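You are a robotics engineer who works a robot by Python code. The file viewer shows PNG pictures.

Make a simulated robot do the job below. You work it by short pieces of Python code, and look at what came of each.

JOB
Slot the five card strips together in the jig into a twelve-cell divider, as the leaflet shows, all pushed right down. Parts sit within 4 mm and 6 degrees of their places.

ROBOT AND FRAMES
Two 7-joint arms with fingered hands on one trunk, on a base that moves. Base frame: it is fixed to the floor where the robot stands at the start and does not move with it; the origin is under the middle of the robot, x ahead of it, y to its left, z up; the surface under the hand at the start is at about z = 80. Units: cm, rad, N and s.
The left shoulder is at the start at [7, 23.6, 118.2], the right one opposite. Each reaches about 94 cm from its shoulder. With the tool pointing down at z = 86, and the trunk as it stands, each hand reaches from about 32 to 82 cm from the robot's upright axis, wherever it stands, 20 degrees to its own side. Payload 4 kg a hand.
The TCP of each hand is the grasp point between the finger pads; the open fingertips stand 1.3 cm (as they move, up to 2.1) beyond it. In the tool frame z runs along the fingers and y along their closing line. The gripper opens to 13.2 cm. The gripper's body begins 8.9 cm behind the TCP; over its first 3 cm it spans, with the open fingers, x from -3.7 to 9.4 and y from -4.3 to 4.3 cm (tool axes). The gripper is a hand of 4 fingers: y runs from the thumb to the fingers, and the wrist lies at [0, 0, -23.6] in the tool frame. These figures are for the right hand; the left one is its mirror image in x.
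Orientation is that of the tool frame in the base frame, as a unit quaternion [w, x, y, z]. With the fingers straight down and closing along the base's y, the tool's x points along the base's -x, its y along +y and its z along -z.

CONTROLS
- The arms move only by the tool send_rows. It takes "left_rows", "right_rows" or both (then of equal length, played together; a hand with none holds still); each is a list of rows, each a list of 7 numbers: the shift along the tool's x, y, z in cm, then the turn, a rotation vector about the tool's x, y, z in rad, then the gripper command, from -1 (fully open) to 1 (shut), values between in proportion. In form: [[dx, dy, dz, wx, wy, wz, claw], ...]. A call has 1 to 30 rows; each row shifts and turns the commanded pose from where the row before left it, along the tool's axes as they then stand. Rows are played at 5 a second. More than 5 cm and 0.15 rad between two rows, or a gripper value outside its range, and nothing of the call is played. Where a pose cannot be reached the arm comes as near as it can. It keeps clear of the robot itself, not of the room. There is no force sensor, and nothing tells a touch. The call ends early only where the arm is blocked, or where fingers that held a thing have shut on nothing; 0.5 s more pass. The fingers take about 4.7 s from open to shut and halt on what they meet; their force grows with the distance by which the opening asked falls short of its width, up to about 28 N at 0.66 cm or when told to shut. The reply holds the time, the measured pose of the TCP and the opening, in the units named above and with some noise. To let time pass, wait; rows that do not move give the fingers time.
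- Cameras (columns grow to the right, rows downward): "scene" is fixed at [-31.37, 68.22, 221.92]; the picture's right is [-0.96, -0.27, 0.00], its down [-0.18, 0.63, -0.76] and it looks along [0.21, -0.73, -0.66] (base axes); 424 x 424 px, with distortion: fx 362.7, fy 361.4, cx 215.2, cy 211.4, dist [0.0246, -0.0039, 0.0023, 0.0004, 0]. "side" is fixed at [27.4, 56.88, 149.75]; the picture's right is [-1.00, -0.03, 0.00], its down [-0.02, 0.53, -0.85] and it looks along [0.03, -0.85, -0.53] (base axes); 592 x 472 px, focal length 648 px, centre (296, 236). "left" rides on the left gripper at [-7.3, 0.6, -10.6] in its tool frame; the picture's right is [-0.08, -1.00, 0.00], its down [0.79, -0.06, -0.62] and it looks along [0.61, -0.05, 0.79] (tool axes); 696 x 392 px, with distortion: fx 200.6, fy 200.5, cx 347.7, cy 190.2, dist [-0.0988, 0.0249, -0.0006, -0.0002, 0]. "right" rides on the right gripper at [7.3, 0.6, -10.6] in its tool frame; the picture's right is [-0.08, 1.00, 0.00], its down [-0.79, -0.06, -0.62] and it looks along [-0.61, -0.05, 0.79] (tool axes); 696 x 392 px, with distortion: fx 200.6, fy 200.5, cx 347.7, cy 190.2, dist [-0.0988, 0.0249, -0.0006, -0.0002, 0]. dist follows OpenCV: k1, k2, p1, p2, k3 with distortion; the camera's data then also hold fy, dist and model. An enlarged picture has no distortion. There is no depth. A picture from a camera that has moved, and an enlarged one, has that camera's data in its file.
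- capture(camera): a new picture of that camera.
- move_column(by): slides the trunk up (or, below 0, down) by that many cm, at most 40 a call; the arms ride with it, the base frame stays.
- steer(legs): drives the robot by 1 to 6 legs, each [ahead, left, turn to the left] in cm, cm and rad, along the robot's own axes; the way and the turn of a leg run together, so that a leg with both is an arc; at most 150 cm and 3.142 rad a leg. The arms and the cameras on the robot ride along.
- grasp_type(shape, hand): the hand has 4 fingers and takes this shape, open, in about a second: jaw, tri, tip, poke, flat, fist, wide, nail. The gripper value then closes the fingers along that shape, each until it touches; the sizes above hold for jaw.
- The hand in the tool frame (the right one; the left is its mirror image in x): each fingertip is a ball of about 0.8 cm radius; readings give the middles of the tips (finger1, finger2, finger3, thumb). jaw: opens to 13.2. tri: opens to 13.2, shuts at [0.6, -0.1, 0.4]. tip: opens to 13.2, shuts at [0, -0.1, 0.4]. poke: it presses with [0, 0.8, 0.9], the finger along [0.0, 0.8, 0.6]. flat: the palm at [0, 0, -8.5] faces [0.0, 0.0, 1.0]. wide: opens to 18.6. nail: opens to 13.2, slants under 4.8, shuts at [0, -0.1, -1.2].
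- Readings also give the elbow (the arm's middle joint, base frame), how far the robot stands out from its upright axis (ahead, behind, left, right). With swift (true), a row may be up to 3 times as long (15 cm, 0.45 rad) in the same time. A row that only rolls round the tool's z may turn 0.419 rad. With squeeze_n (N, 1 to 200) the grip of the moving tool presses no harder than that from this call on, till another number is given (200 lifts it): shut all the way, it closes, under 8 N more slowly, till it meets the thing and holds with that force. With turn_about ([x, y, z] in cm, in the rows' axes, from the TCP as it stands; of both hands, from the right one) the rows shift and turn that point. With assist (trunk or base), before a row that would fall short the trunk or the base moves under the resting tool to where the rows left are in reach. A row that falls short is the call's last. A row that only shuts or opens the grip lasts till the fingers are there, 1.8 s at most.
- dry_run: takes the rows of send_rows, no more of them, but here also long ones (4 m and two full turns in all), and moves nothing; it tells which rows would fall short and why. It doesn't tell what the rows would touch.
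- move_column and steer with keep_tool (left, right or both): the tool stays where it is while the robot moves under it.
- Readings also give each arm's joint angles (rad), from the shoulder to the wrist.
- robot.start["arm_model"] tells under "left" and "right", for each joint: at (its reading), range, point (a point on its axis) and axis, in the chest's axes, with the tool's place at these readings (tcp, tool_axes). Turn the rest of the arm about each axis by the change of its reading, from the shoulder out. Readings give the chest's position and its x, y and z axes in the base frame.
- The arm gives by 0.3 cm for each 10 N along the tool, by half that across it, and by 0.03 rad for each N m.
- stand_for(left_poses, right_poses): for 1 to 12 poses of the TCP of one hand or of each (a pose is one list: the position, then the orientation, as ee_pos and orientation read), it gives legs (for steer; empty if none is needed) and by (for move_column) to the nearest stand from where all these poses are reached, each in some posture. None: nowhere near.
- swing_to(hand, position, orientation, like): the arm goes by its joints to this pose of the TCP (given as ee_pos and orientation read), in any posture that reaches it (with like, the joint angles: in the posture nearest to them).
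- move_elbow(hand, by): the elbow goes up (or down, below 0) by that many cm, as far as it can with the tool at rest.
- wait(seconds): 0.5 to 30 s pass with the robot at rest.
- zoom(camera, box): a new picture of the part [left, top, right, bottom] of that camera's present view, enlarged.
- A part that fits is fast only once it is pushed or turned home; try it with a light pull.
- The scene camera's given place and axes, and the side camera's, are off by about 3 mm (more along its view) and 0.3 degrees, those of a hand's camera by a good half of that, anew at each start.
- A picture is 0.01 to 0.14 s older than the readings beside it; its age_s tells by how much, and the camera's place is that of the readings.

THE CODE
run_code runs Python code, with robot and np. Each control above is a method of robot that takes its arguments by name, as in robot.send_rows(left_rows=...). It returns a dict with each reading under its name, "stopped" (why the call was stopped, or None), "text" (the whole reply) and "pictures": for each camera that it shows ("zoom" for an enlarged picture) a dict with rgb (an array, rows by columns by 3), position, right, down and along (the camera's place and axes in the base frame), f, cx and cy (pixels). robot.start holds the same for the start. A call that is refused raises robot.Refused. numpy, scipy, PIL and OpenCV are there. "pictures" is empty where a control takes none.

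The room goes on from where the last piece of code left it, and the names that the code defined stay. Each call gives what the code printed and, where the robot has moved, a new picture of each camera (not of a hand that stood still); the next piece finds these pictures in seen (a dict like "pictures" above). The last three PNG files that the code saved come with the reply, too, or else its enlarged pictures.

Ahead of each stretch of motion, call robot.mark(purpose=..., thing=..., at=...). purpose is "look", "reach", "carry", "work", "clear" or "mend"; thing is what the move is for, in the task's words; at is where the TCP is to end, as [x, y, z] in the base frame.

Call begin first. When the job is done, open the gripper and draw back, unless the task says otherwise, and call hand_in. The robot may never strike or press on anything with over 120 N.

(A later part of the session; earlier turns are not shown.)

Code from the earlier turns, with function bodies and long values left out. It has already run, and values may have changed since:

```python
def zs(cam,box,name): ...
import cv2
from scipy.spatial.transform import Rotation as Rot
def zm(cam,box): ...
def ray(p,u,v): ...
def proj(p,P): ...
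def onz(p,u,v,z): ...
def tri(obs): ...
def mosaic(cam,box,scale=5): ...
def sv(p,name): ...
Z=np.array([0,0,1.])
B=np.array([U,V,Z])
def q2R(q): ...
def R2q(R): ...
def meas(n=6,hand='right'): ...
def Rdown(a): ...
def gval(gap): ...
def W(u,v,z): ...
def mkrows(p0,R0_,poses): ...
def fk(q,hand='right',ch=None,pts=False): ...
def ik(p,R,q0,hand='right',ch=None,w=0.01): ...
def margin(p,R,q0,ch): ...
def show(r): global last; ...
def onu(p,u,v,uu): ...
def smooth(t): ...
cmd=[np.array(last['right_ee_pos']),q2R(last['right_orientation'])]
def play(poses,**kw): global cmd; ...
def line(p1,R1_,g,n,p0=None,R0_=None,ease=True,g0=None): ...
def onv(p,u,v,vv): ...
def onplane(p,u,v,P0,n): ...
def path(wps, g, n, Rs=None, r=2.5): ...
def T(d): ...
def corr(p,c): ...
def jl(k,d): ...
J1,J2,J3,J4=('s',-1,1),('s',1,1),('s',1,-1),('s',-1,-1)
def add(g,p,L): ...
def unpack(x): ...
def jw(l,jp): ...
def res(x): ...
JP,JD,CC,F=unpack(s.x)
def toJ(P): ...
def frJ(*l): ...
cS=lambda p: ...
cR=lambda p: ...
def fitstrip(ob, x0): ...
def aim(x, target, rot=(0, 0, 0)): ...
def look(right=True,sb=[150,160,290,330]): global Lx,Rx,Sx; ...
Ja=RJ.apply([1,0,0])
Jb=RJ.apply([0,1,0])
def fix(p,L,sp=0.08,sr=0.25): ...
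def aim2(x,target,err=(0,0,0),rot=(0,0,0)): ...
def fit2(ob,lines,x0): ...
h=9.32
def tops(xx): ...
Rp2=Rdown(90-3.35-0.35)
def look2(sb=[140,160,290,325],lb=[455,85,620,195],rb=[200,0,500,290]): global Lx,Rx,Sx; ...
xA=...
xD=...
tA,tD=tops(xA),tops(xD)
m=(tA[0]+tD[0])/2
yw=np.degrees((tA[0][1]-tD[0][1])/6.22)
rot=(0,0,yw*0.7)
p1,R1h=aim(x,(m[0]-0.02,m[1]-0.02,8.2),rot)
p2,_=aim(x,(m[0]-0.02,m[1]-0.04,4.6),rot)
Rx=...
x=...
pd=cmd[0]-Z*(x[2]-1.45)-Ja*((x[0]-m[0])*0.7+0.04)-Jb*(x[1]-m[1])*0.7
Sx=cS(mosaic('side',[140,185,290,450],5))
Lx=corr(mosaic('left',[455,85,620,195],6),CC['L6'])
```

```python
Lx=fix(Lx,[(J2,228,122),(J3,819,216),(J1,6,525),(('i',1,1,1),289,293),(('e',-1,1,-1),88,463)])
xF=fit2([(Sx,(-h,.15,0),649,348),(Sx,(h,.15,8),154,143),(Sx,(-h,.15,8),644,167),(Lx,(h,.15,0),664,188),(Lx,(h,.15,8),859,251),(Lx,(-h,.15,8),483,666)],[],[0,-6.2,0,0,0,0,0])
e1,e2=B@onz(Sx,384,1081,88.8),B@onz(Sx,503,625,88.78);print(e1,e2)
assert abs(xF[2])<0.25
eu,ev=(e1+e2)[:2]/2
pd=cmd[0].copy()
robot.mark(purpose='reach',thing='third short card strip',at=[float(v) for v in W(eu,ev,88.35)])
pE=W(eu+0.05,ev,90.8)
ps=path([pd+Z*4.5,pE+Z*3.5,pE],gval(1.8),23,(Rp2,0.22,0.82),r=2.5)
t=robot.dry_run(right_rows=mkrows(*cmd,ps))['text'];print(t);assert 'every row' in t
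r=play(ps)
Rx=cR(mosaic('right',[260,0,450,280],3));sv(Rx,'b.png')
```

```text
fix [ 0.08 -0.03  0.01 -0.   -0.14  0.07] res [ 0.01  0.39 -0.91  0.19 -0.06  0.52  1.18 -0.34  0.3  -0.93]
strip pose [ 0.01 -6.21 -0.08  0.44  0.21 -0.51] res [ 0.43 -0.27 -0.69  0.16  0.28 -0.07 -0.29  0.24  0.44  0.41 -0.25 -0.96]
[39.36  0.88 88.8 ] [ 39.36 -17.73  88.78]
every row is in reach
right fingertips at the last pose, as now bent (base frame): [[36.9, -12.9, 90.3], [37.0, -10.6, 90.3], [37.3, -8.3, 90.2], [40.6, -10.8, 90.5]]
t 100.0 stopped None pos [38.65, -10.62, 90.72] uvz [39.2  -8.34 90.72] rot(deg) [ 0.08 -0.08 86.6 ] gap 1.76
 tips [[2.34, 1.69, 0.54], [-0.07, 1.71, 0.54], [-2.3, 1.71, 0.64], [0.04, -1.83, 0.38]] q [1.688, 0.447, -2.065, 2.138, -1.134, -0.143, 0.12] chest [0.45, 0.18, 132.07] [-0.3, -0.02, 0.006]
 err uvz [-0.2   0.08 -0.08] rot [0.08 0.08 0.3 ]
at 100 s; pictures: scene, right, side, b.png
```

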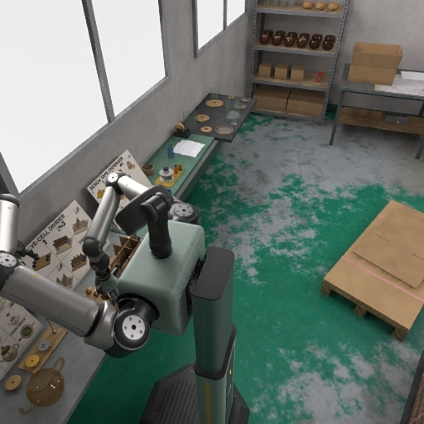

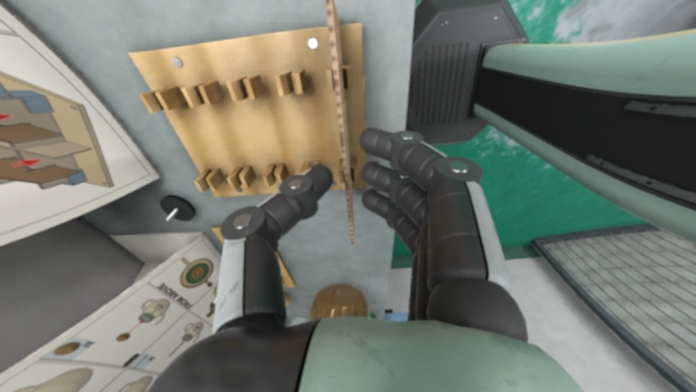

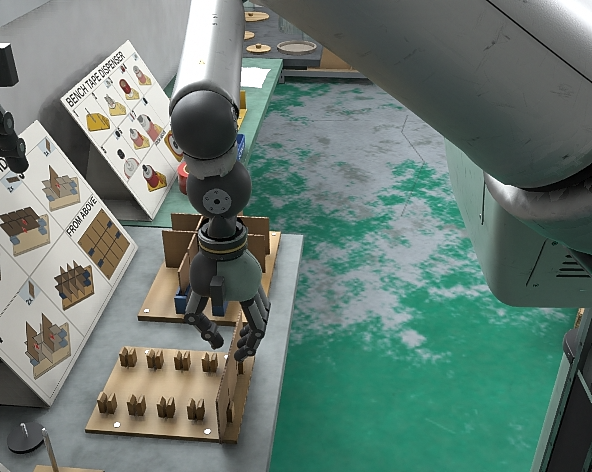

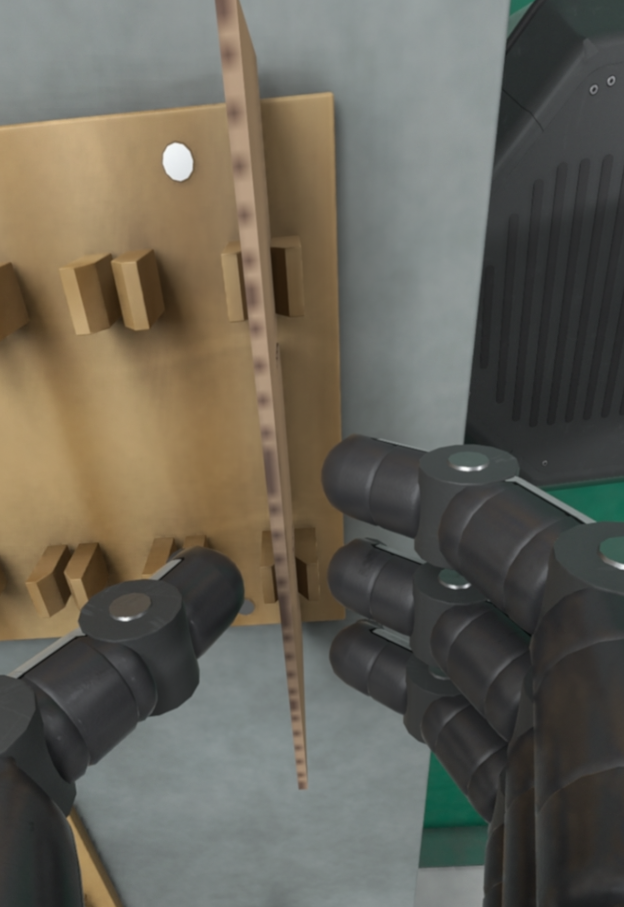

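```python
pg=W(39.43,-8.47,88.4)
r=play(line(pg,Rp2,gval(1.8),5)+[(pg,Rp2,1.0)]*2)
Rc3=Rdown(-4.5)*Rot.from_euler('x',-5.0,degrees=True)
tgt=frJ(0,6.22+0.2,8+7.5+1.1)
robot.mark(purpose='carry',thing='third short card strip',at=[float(v) for v in frJ(0,6.4,9.0)])
ps=path([np.r_[pg[:2],101],np.r_[tgt[:2],101],tgt],1.0,28,(Rc3,0.35,0.82),r=[3.5,2.0])
t=robot.dry_run(right_rows=mkrows(*cmd,ps))['text'];print(t);assert 'every row' in t
r=play(ps)
look2(rb=[150,0,450,290])
```

```text
t 102.8 stopped None pos [38.64, -10.8, 88.43] uvz [39.21 -8.52 88.43] rot(deg) [ 0.08 -0.08 86.6 ] gap 0.0
 tips [[2.27, 0.7, 0.53], [-0.05, 0.58, 0.55], [-2.3, 0.59, 0.5], [0.02, -0.91, 0.32]] q [1.637, 0.438, -2.089, 2.098, -1.108, -0.188, 0.089] chest [0.44, 0.18, 132.07] [-0.3, -0.02, 0.006]
 err uvz [-0.22 -0.05  0.03] rot [0.08 0.08 0.3 ]
every row is in reach
right fingertips at the last pose, as now bent (base frame): [[43.6, -34.1, 97.4], [45.9, -34.3, 97.4], [48.2, -34.4, 97.4], [45.8, -35.8, 97.4]]
t 108.6 stopped None pos [45.82, -34.97, 97.85] uvz [ 47.79 -32.23  97.85] rot(deg) [ 5.16  0.07 -4.01] gap 0.0
 tips [[2.27, 0.7, 0.53], [-0.05, 0.58, 0.55], [-2.29, 0.44, 0.52], [0.02, -0.91, 0.32]] q [1.866, 1.161, -2.037, 1.976, -1.276, 0.087, 0.866] chest [0.56, -0.21, 131.99] [-0.3, -0.02, 0.006]
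 err uvz [ 0.03 -0.05 -0.  ] rot [0.16 0.06 0.49]
at 109 s; pictures: scene, right, side, a.png, b.png, c.png
```

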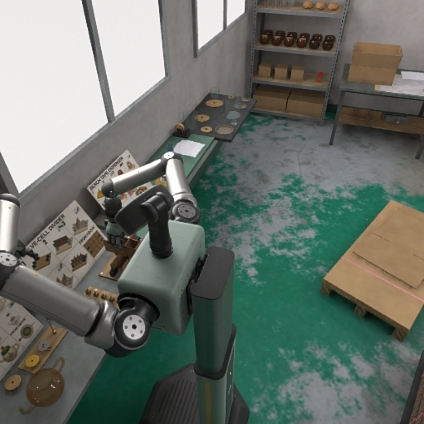

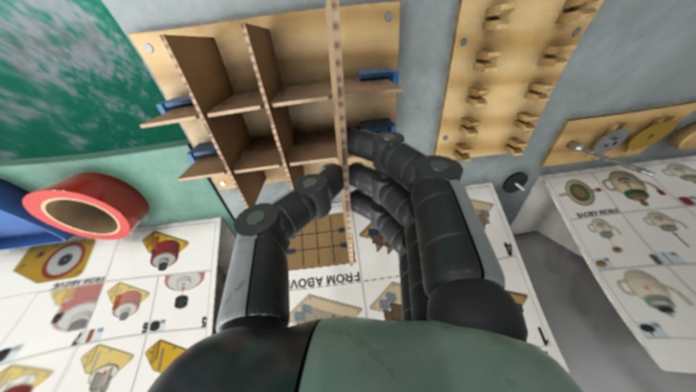

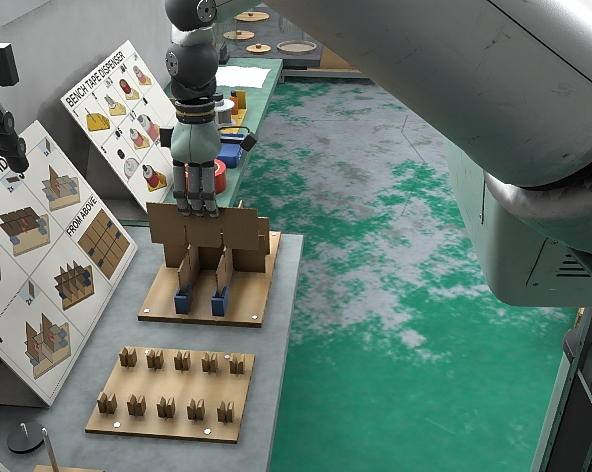

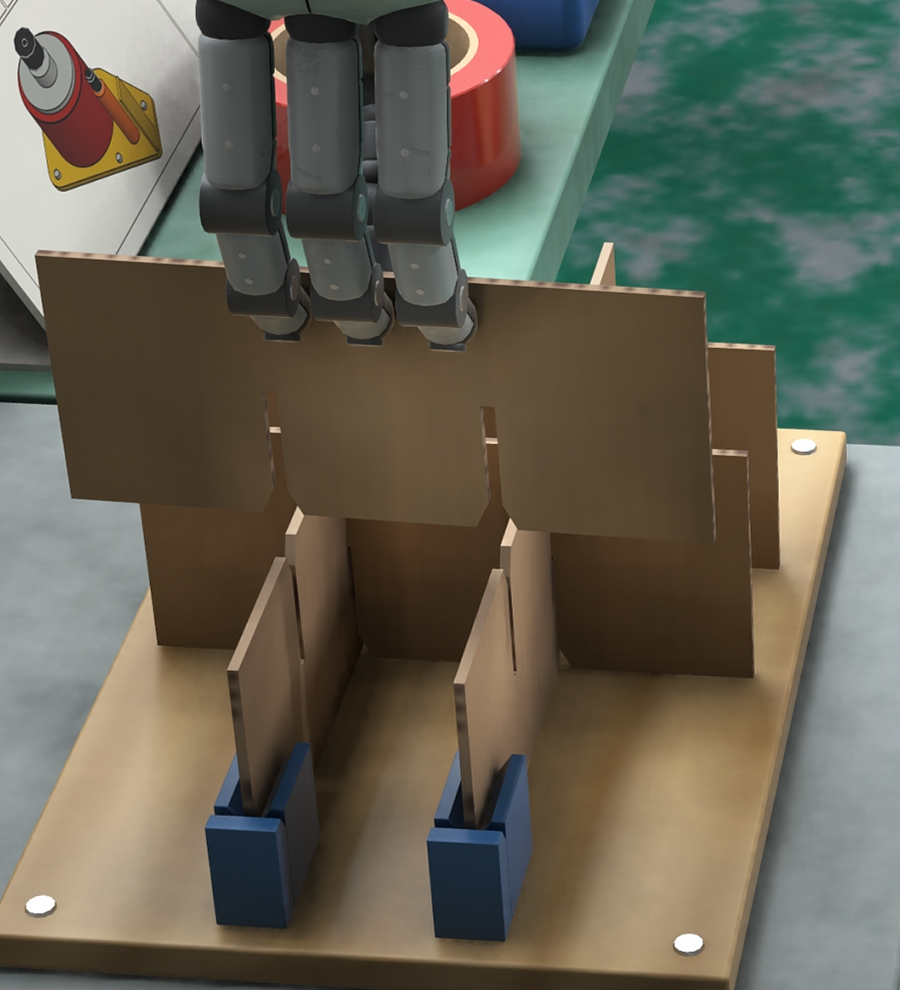

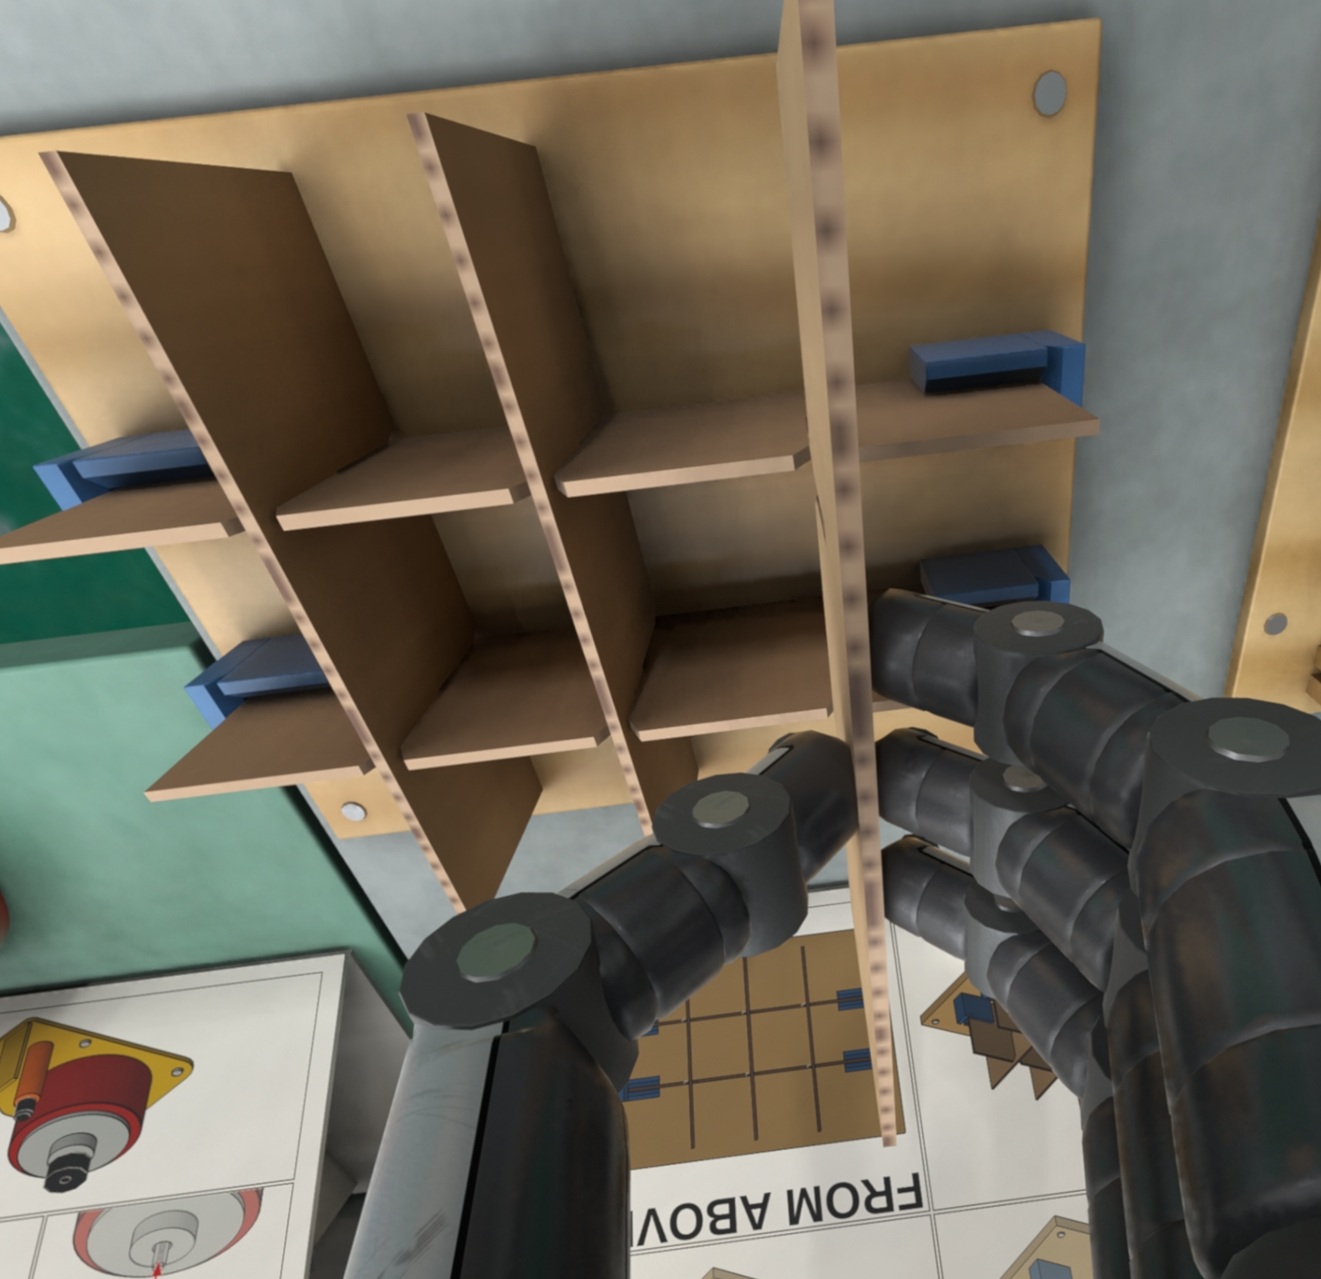

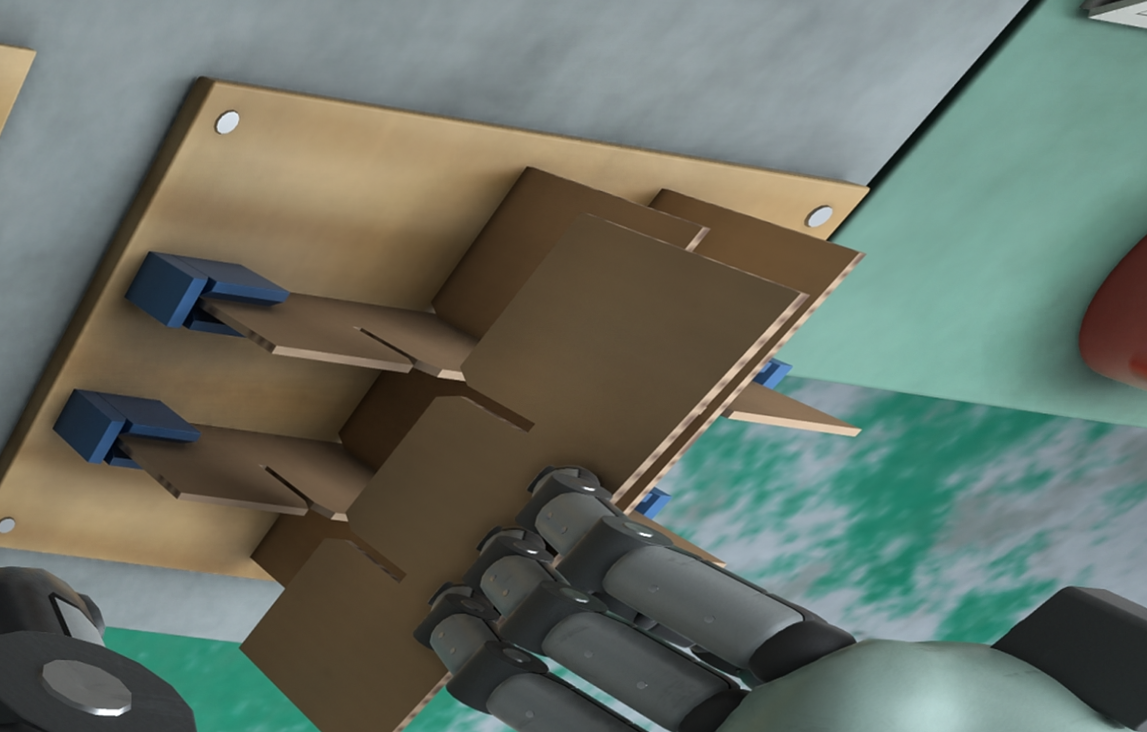

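```python
Rx=fix(Rx,[(J1,1050,93),(J3,353,811),(('e',-1,1,-1),1085,343),(('e',1,1,-1),1069,578),(('e',-1,-1,-1),33,467),(('e',1,-1,-1),185,688)])
Lx=fix(Lx,[(J2,228,122),(J3,819,217),(J1,6,525),(('i',1,1,1),289,293),(('e',-1,1,-1),88,463)])
x=fit2([(Sx,(h,.15,0),72,498),(Sx,(-h,.15,0),713,542),(Sx,(h,.15,8),35,255),(Sx,(-h,.15,8),704,297),(Sx,(-3.11,.15,4),487,406),(Lx,(h,.15,0),585,213),(Lx,(-h,.15,0),240,648),(Lx,(h,.15,8),802,292),(Rx,(h,0,8),889,1146),(Rx,(-h,-.15,0),777,64)],
[(Rx,(h,0,8),(-h,0,8),816,0),(Rx,(h,0,8),(-h,0,8),845,470),(Lx,(h,.15,8),(-h,.15,8),396,730)],[0,6.2,9,0,0,0,0])
xA=fitstrip([(Sx,(0,12.44,8),233,671),(Lx,(0,12.44,8),274,350),(Sx,(0,6.82,8),280,557),(Sx,(0,5.62,8),291,534),(Rx,(0,-12.44,8),148,797),(Rx,(0,-6.82,8),362,771),(Rx,(0,-5.62,8),408,765),(Rx,(0,-.6,8),595,743),(Rx,(0,.6,8),640,736),(Rx,(0,5.62,8),828,712)],[3.1,0,0,0,0,0,0])
xD=fitstrip([(Sx,(0,12.44,8),460,684),(Lx,(0,12.44,8),178,496),(Sx,(0,6.82,8),498,569),(Sx,(0,5.62,8),506,546),(Sx,(0,-12.44,8),609,242),(Rx,(0,12.44,8),1098,427),(Rx,(0,-6.82,8),224,530),(Rx,(0,-5.62,8),281,523),(Rx,(0,-.6,8),511,496),(Rx,(0,.6,8),566,489),(Rx,(0,5.62,8),794,463)],[-3.1,0,0,0,0,0,0])
tA,tD=tops(xA),tops(xD);print(tA);print(tD)
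m=(tA[2]+tD[2])/2;yw=np.degrees((tA[2][1]-tD[2][1])/6.22);print(m,yw)
assert abs(x[0])<0.5 and abs(x[1]-6.22)<0.8
rot=(0,0,yw*0.7)
p1,R1h=aim(x,(m[0]-0.02,m[1]-0.02,8.25),rot);p2,_=aim(x,(m[0]-0.02,m[1]-0.04,4.6),rot)
robot.mark(purpose='work',thing='third short card strip',at=[float(v) for v in p2-Z*3.2])
r=play(line(p1,R1h,1.0,5)+line(p2,R1h,1.0,12,p1,R1h))
look2(rb=[150,0,450,290])
```

```text
fix [-0.03  0.04 -0.03 -0.13 -0.02  0.07] res [-0.23 -0.59  0.85  0.73 -0.47  0.65  0.52  0.47  0.1  -0.07 -0.62 -0.82]
fix [ 0.05 -0.    0.   -0.03  0.04  0.03] res [ 0.07  0.61 -0.49 -0.17 -0.27  0.46  0.99 -0.06 -0.02 -0.88]
strip pose [ 0.04  6.06  9.04 -1.1   0.35 -2.39] res [ 0.28 -0.9   0.94 -0.33 -0.23 -0.75 -1.74 -1.38  0.28  0.61 -2.93  1.08 -1.02  1.12  0.47  3.11 -0.79 -1.41 -0.84  2.84 -0.16 -0.75  0.  ]
strip pose [ 3.14  0.02 -0.02 -0.02 -0.03  0.02] res [-0.86 -0.58 -0.13  0.24  0.69  0.15 -0.48  0.21  0.23  0.78 -0.15 -0.1  -0.81  0.2   0.79 -1.54  0.63 -0.18 -0.83  0.35]
strip pose [-3.11  0.04 -0.02 -0.1  -0.06 -0.03] res [-1.22  0.01  0.87 -0.03 -0.1   0.42 -0.18  0.23  0.64  0.16  0.6  -1.03  0.54  0.13 -0.85  0.5   0.11 -0.02 -0.08  0.44 -0.44 -0.68]
[[ 3.14 -6.2   7.99]
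 [ 3.14  0.02  7.98]
 [ 3.14  6.24  7.98]]
[[-3.12 -6.16  7.99]
 [-3.12  0.06  7.98]
 [-3.11  6.28  7.97]]
[0.01 6.26 7.98] -0.29525022804082746
t 112.2 stopped None pos [45.71, -34.89, 93.29] uvz [ 47.67 -32.16  93.29] rot(deg) [ 6.2  -0.48 -1.75] gap 0.0
 tips [[2.27, 0.7, 0.53], [-0.05, 0.58, 0.55], [-2.29, 0.44, 0.52], [0.02, -0.91, 0.32]] q [1.784, 1.148, -2.091, 1.937, -1.15, 0.033, 0.791] chest [0.45, -0.27, 132.14] [-0.3, -0.02, 0.006]
 err uvz [ 0.02  0.01 -0.12] rot [ 0.11 -0.12  0.57]
at 112 s; pictures: scene, right, side, a.png, b.png, c.png
```

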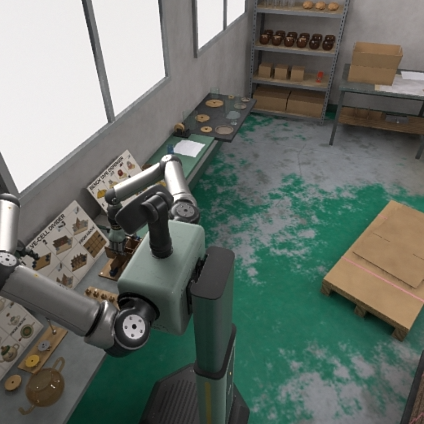

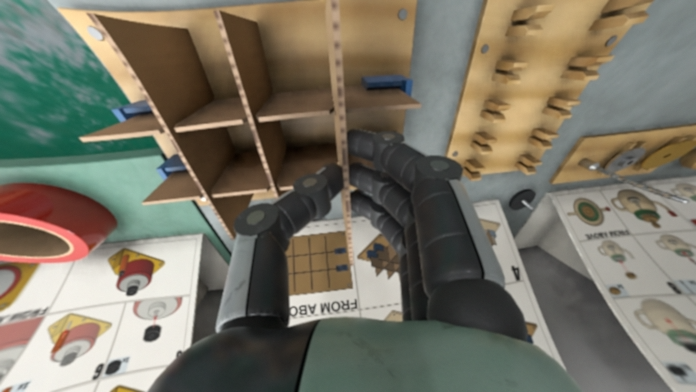

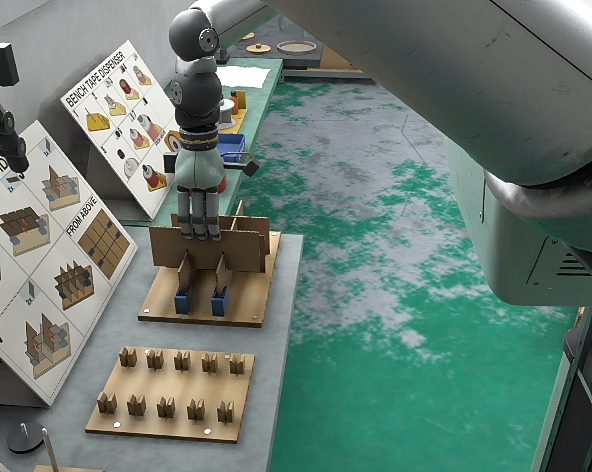

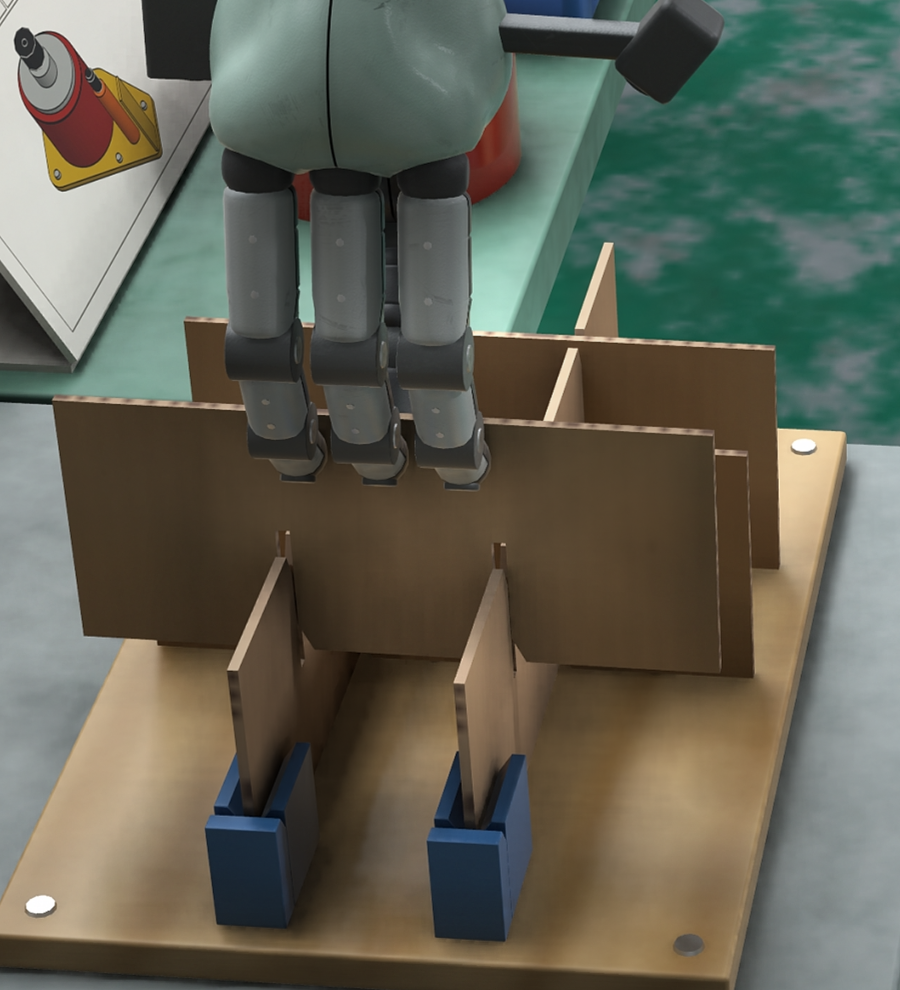

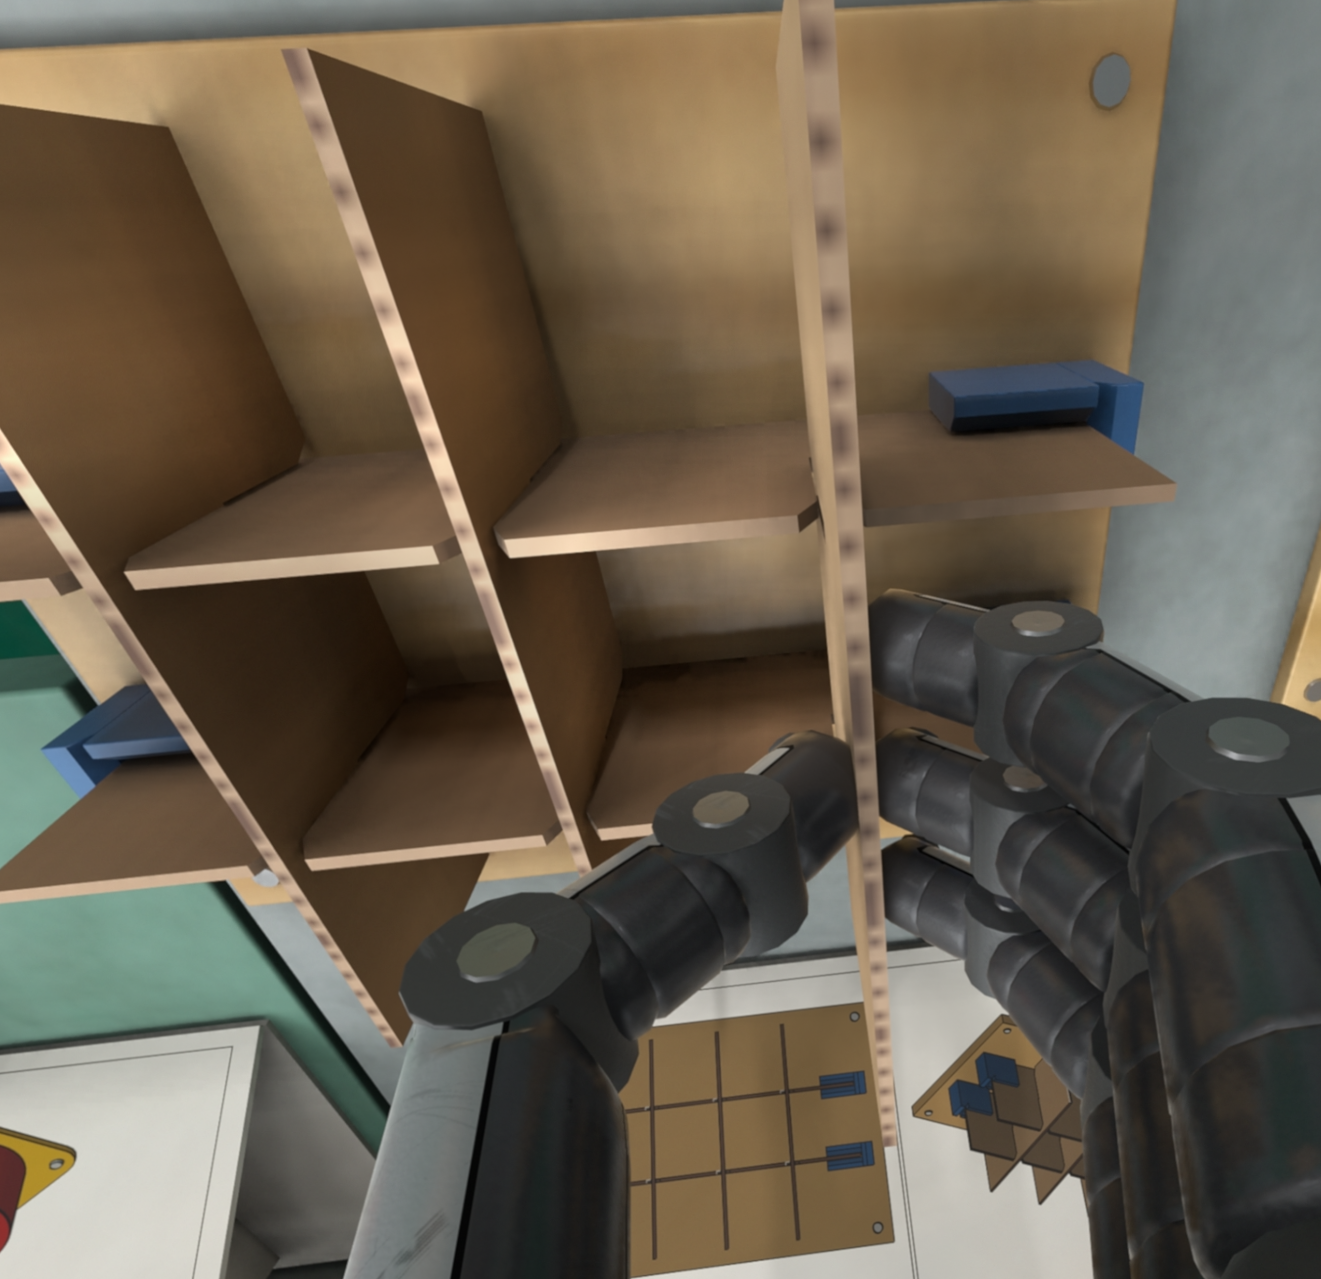

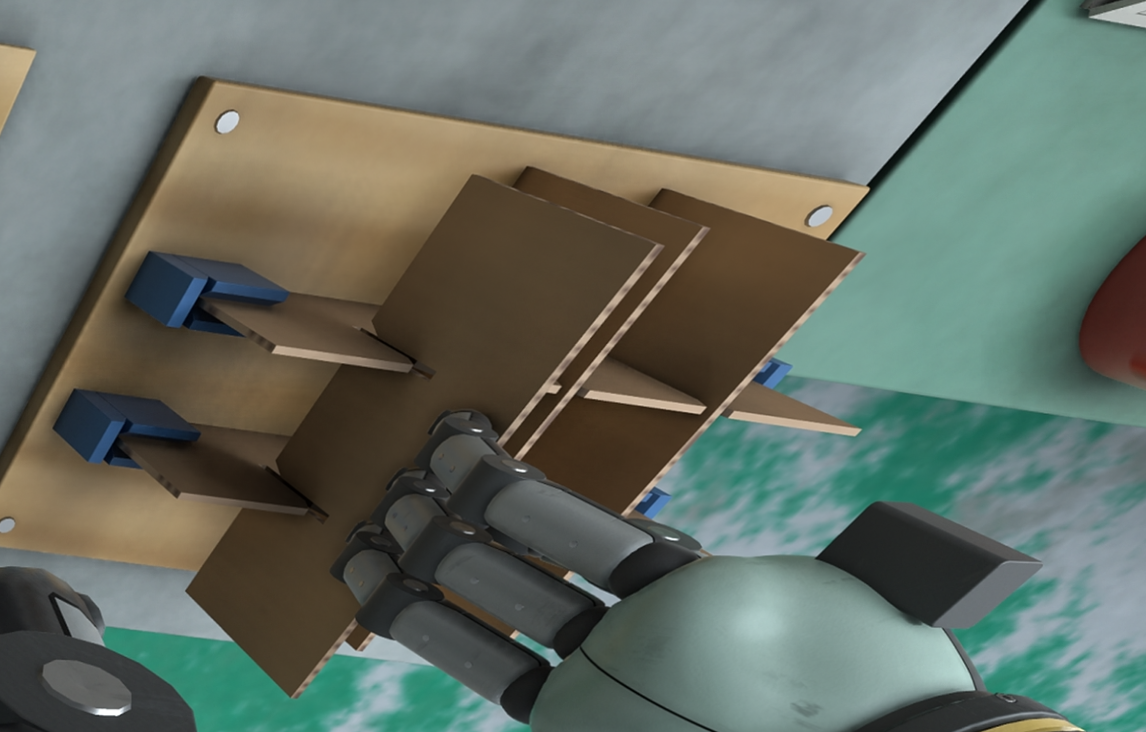

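```python
Rx=fix(Rx,[(J1,1111,81),(('e',-1,1,-1),1144,381),(('e',1,-1,-1),43,749),(('i',-1,1,-1),951,398),(('ib',-1,1,-1),929,373),(J3,266,877)])
Lx=fix(Lx,[(J2,228,122),(J3,819,216),(J1,6,525),(('i',1,1,1),289,293),(('e',-1,1,-1),88,463)])
x=fit2([(Sx,(h,.15,0),84,635),(Sx,(-h,.15,0),719,672),(Sx,(h,.15,8),53,400),(Sx,(-h,.15,8),712,435),(Sx,(-3.11,.15,4),499,543),(Sx,(3.11,.15,4),283,531),(Lx,(h,.15,0),472,174),(Lx,(-h,.15,0),186,591),(Lx,(h,.15,8),658,243),(Lx,(-h,.15,8),291,697),(Rx,(h,0,8),888,1146),(Rx,(-h,-.15,0),776,65)],
[(Rx,(h,0,8),(-h,0,8),816,0),(Rx,(h,0,8),(-h,0,8),845,470)],[0,6.2,4.6,0,0,0,0])
assert abs(x[0]-m[0])<0.25 and abs(x[1]-m[1])<0.25 and abs(x[2]-4.6)<0.3
pd=cmd[0]-Z*(x[2]-1.4)-Ja*((x[0]-m[0])*0.7)-Jb*(x[1]-m[1])*0.7
r=play(path([np.r_[pd[:2],cmd[0][2]-0.5],pd],1.0,12,r=0.3))
Sx=cS(mosaic('side',[140,160,290,325],6));sv(Sx,'a.png')
```

```text
fix [ 0.02  0.06  0.11 -0.03 -0.08 -0.07] res [-0.48 -0.77 -1.66  1.84 -0.3   0.15  2.6  -0.45 -0.64 -0.42  0.64 -0.22]
fix [ 0.05 -0.02  0.    0.    0.02  0.08] res [-0.25  0.48 -0.39  0.18 -0.1   0.45  0.92 -0.28  0.08 -0.95]
strip pose [ 0.05  6.25  4.56 -0.29 -0.08 -0.28] res [ 0.67  0.04  0.75 -0.34 -1.34 -0.07 -0.56 -0.34 -0.94  0.45 -0.89  0.53  0.59  1.32 -1.1   1.17 -0.92  2.15 -0.15  1.45 -0.62 -0.57  0.06  1.32
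  0.25 -0.14]
t 115.1 stopped None pos [45.84, -34.8, 90.24] uvz [ 47.8  -32.06  90.24] rot(deg) [ 6.2  -0.48 -1.75] gap 0.0
 tips [[2.27, 0.7, 0.53], [-0.05, 0.58, 0.55], [-2.29, 0.44, 0.52], [0.02, -0.91, 0.32]] q [1.709, 1.127, -2.103, 1.899, -1.082, -0.003, 0.77] chest [0.46, -0.26, 132.14] [-0.3, -0.02, 0.006]
 err uvz [ 0.17  0.1  -0.01] rot [ 0.11 -0.12  0.57]
at 115 s; pictures: scene, right, side, a.png
```

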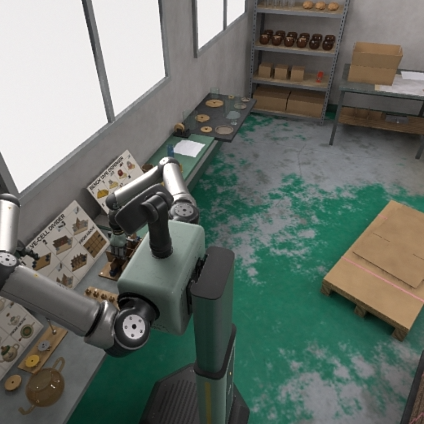

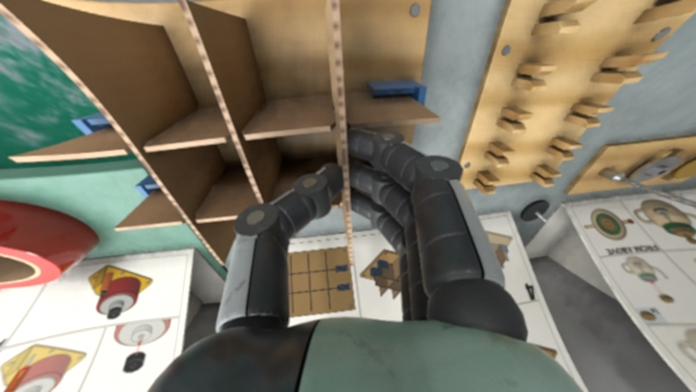

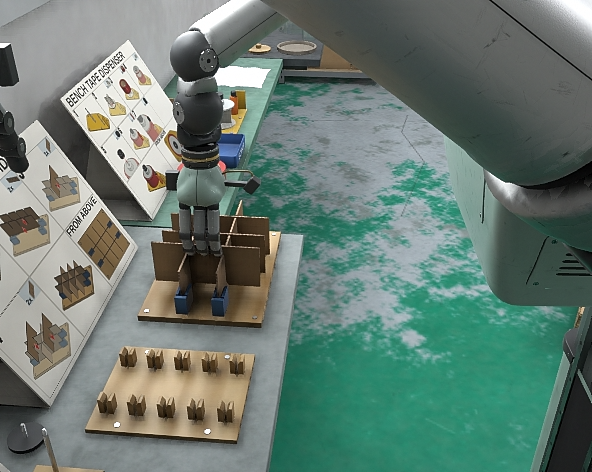

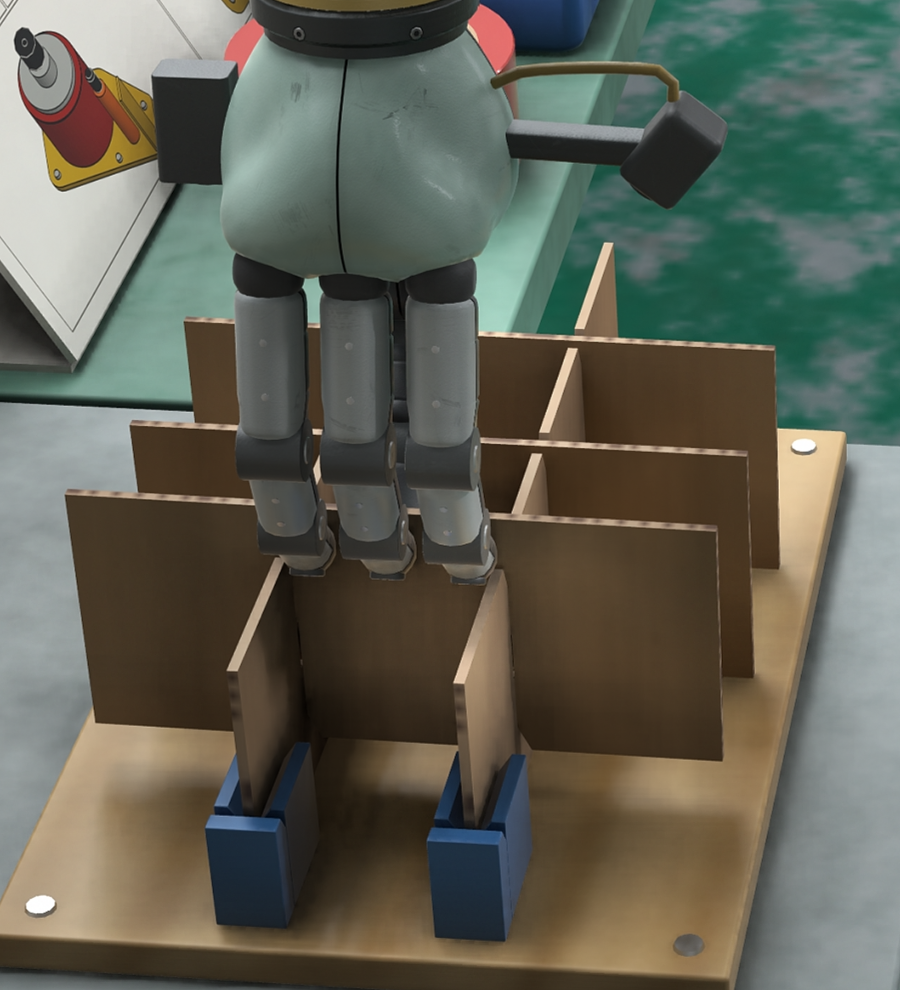

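```python
robot.mark(purpose='clear',thing='third short card strip',at=[float(v) for v in cmd[0]])
r=play([(cmd[0],cmd[1],gval(1.8))])
Sx=cS(mosaic('side',[140,160,290,325],6));sv(Sx,'a.png')
print(proj(Sx,[frJ(h,6.37,0),frJ(-h,6.37,0),frJ(h,6.37,8),frJ(-h,6.37,8)]))
```

```text
t 116.4 stopped None pos [45.81, -34.85, 90.21] uvz [ 47.77 -32.11  90.21] rot(deg) [ 6.2  -0.48 -1.75] gap 1.72
 tips [[2.25, 1.72, 0.74], [-0.04, 1.59, 0.39], [-2.35, 1.76, 0.6], [0.0, -1.94, 0.36]] q [1.709, 1.129, -2.103, 1.899, -1.082, -0.003, 0.768] chest [0.46, -0.26, 132.14] [-0.3, -0.02, 0.006]
 err uvz [ 0.15  0.05 -0.04] rot [ 0.11 -0.12  0.57]
[[103.78 762.54]
 [726.21 797.51]
 [ 72.22 536.55]
 [718.14 569.84]]
at 117 s; pictures: scene, right, side, a.png
```

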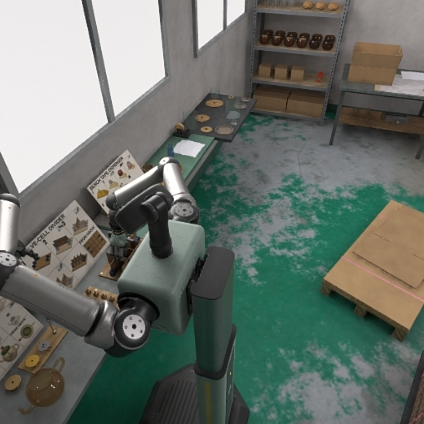

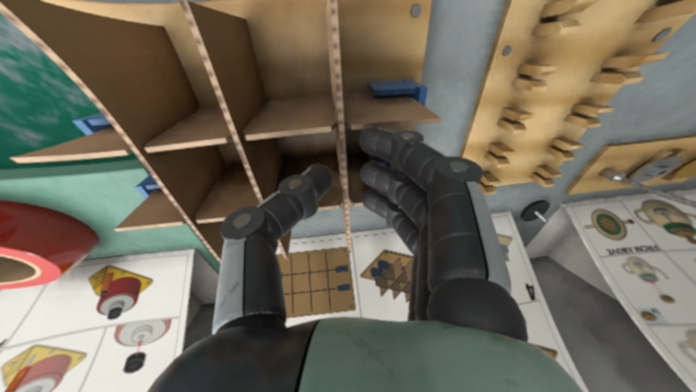

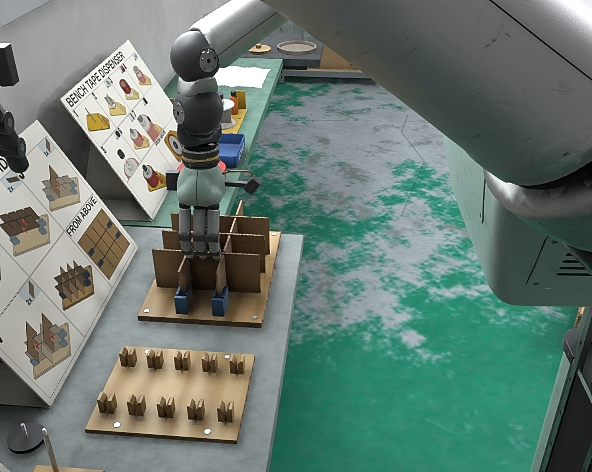

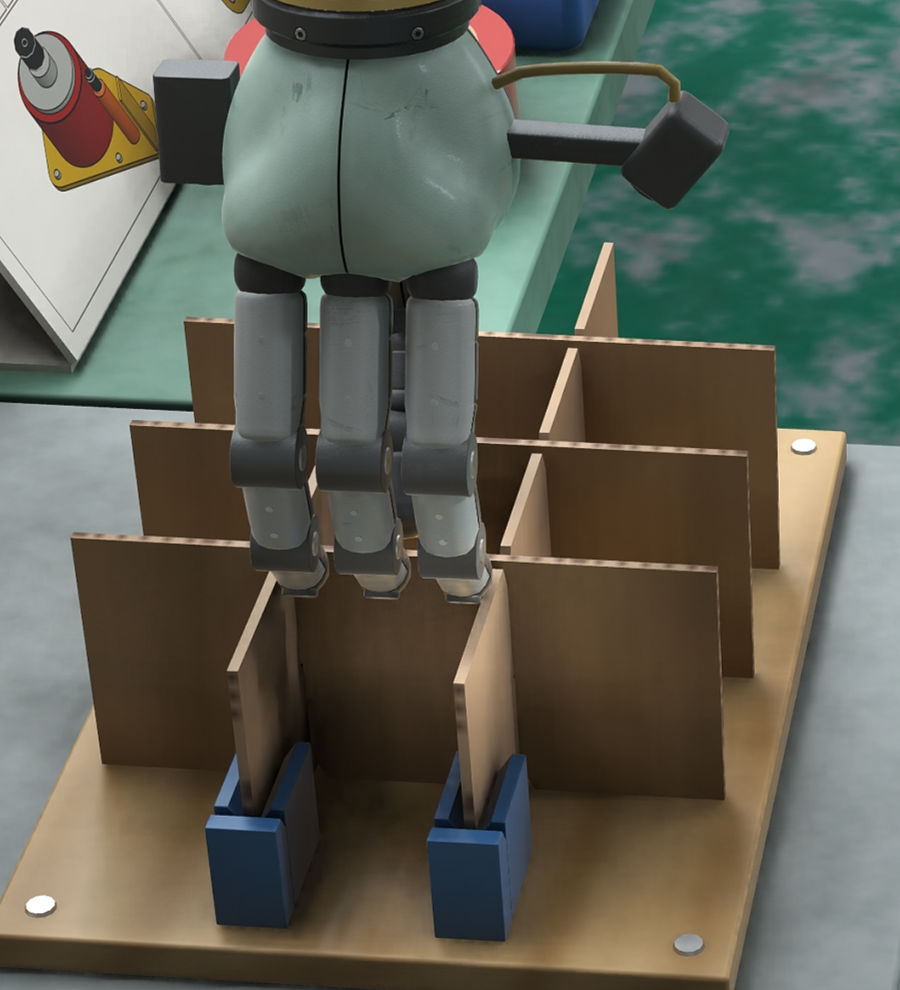

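```python
pe=np.array([41.5,-38.0,108.0])
robot.mark(purpose='clear',thing='twelve-cell divider',at=[float(v) for v in pe])
r=play(path([cmd[0]+Z*7,pe],lambda s: gval(1.8) if s<0.22 else -1.0,18,(Rdown(-2),0.3,0.9),r=3))
Sx=cS(mosaic('side',[125,185,295,335],6))
Rx=cR(mosaic('right',[220,10,470,200],4))
Lx=corr(mosaic('left',[455,85,600,190],6),CC['L6'])
nom=[frJ(a,b,8) for a in(-3.11,3.11) for b in(-12.44,12.44)]+[frJ(a,b,c) for a in(-h,h) for b in(-6.22,0,6.22) for c in (0,8)]
for p,n in ((Sx,'a.png'),(Rx,'b.png'),(Lx,'c.png')):
    im=p['rgb'].copy()
    for u,v in proj(p,nom): cv2.circle(im,(int(round(u)),int(round(v))),7,(255,0,0),1,cv2.LINE_AA)
    sv(im,n)
```

```text
t 120.4 stopped None pos [41.68, -38.07, 107.79] uvz [ 43.83 -35.57 107.79] rot(deg) [ 0.35 -0.34 -1.38] gap 13.16
 tips [[2.25, 7.37, 0.55], [0.03, 7.36, 0.49], [-2.36, 7.33, 0.47], [-0.04, -7.58, 0.37]] q [2.386, 1.21, -2.3, 2.143, -1.464, 0.244, 0.873] chest [0.41, -0.27, 132.13] [-0.3, -0.02, 0.006]
 err uvz [ 0.18 -0.06 -0.21] rot [ 0.36 -0.33  0.62]
at 120 s; pictures: scene, right, side, a.png, b.png, c.png
```

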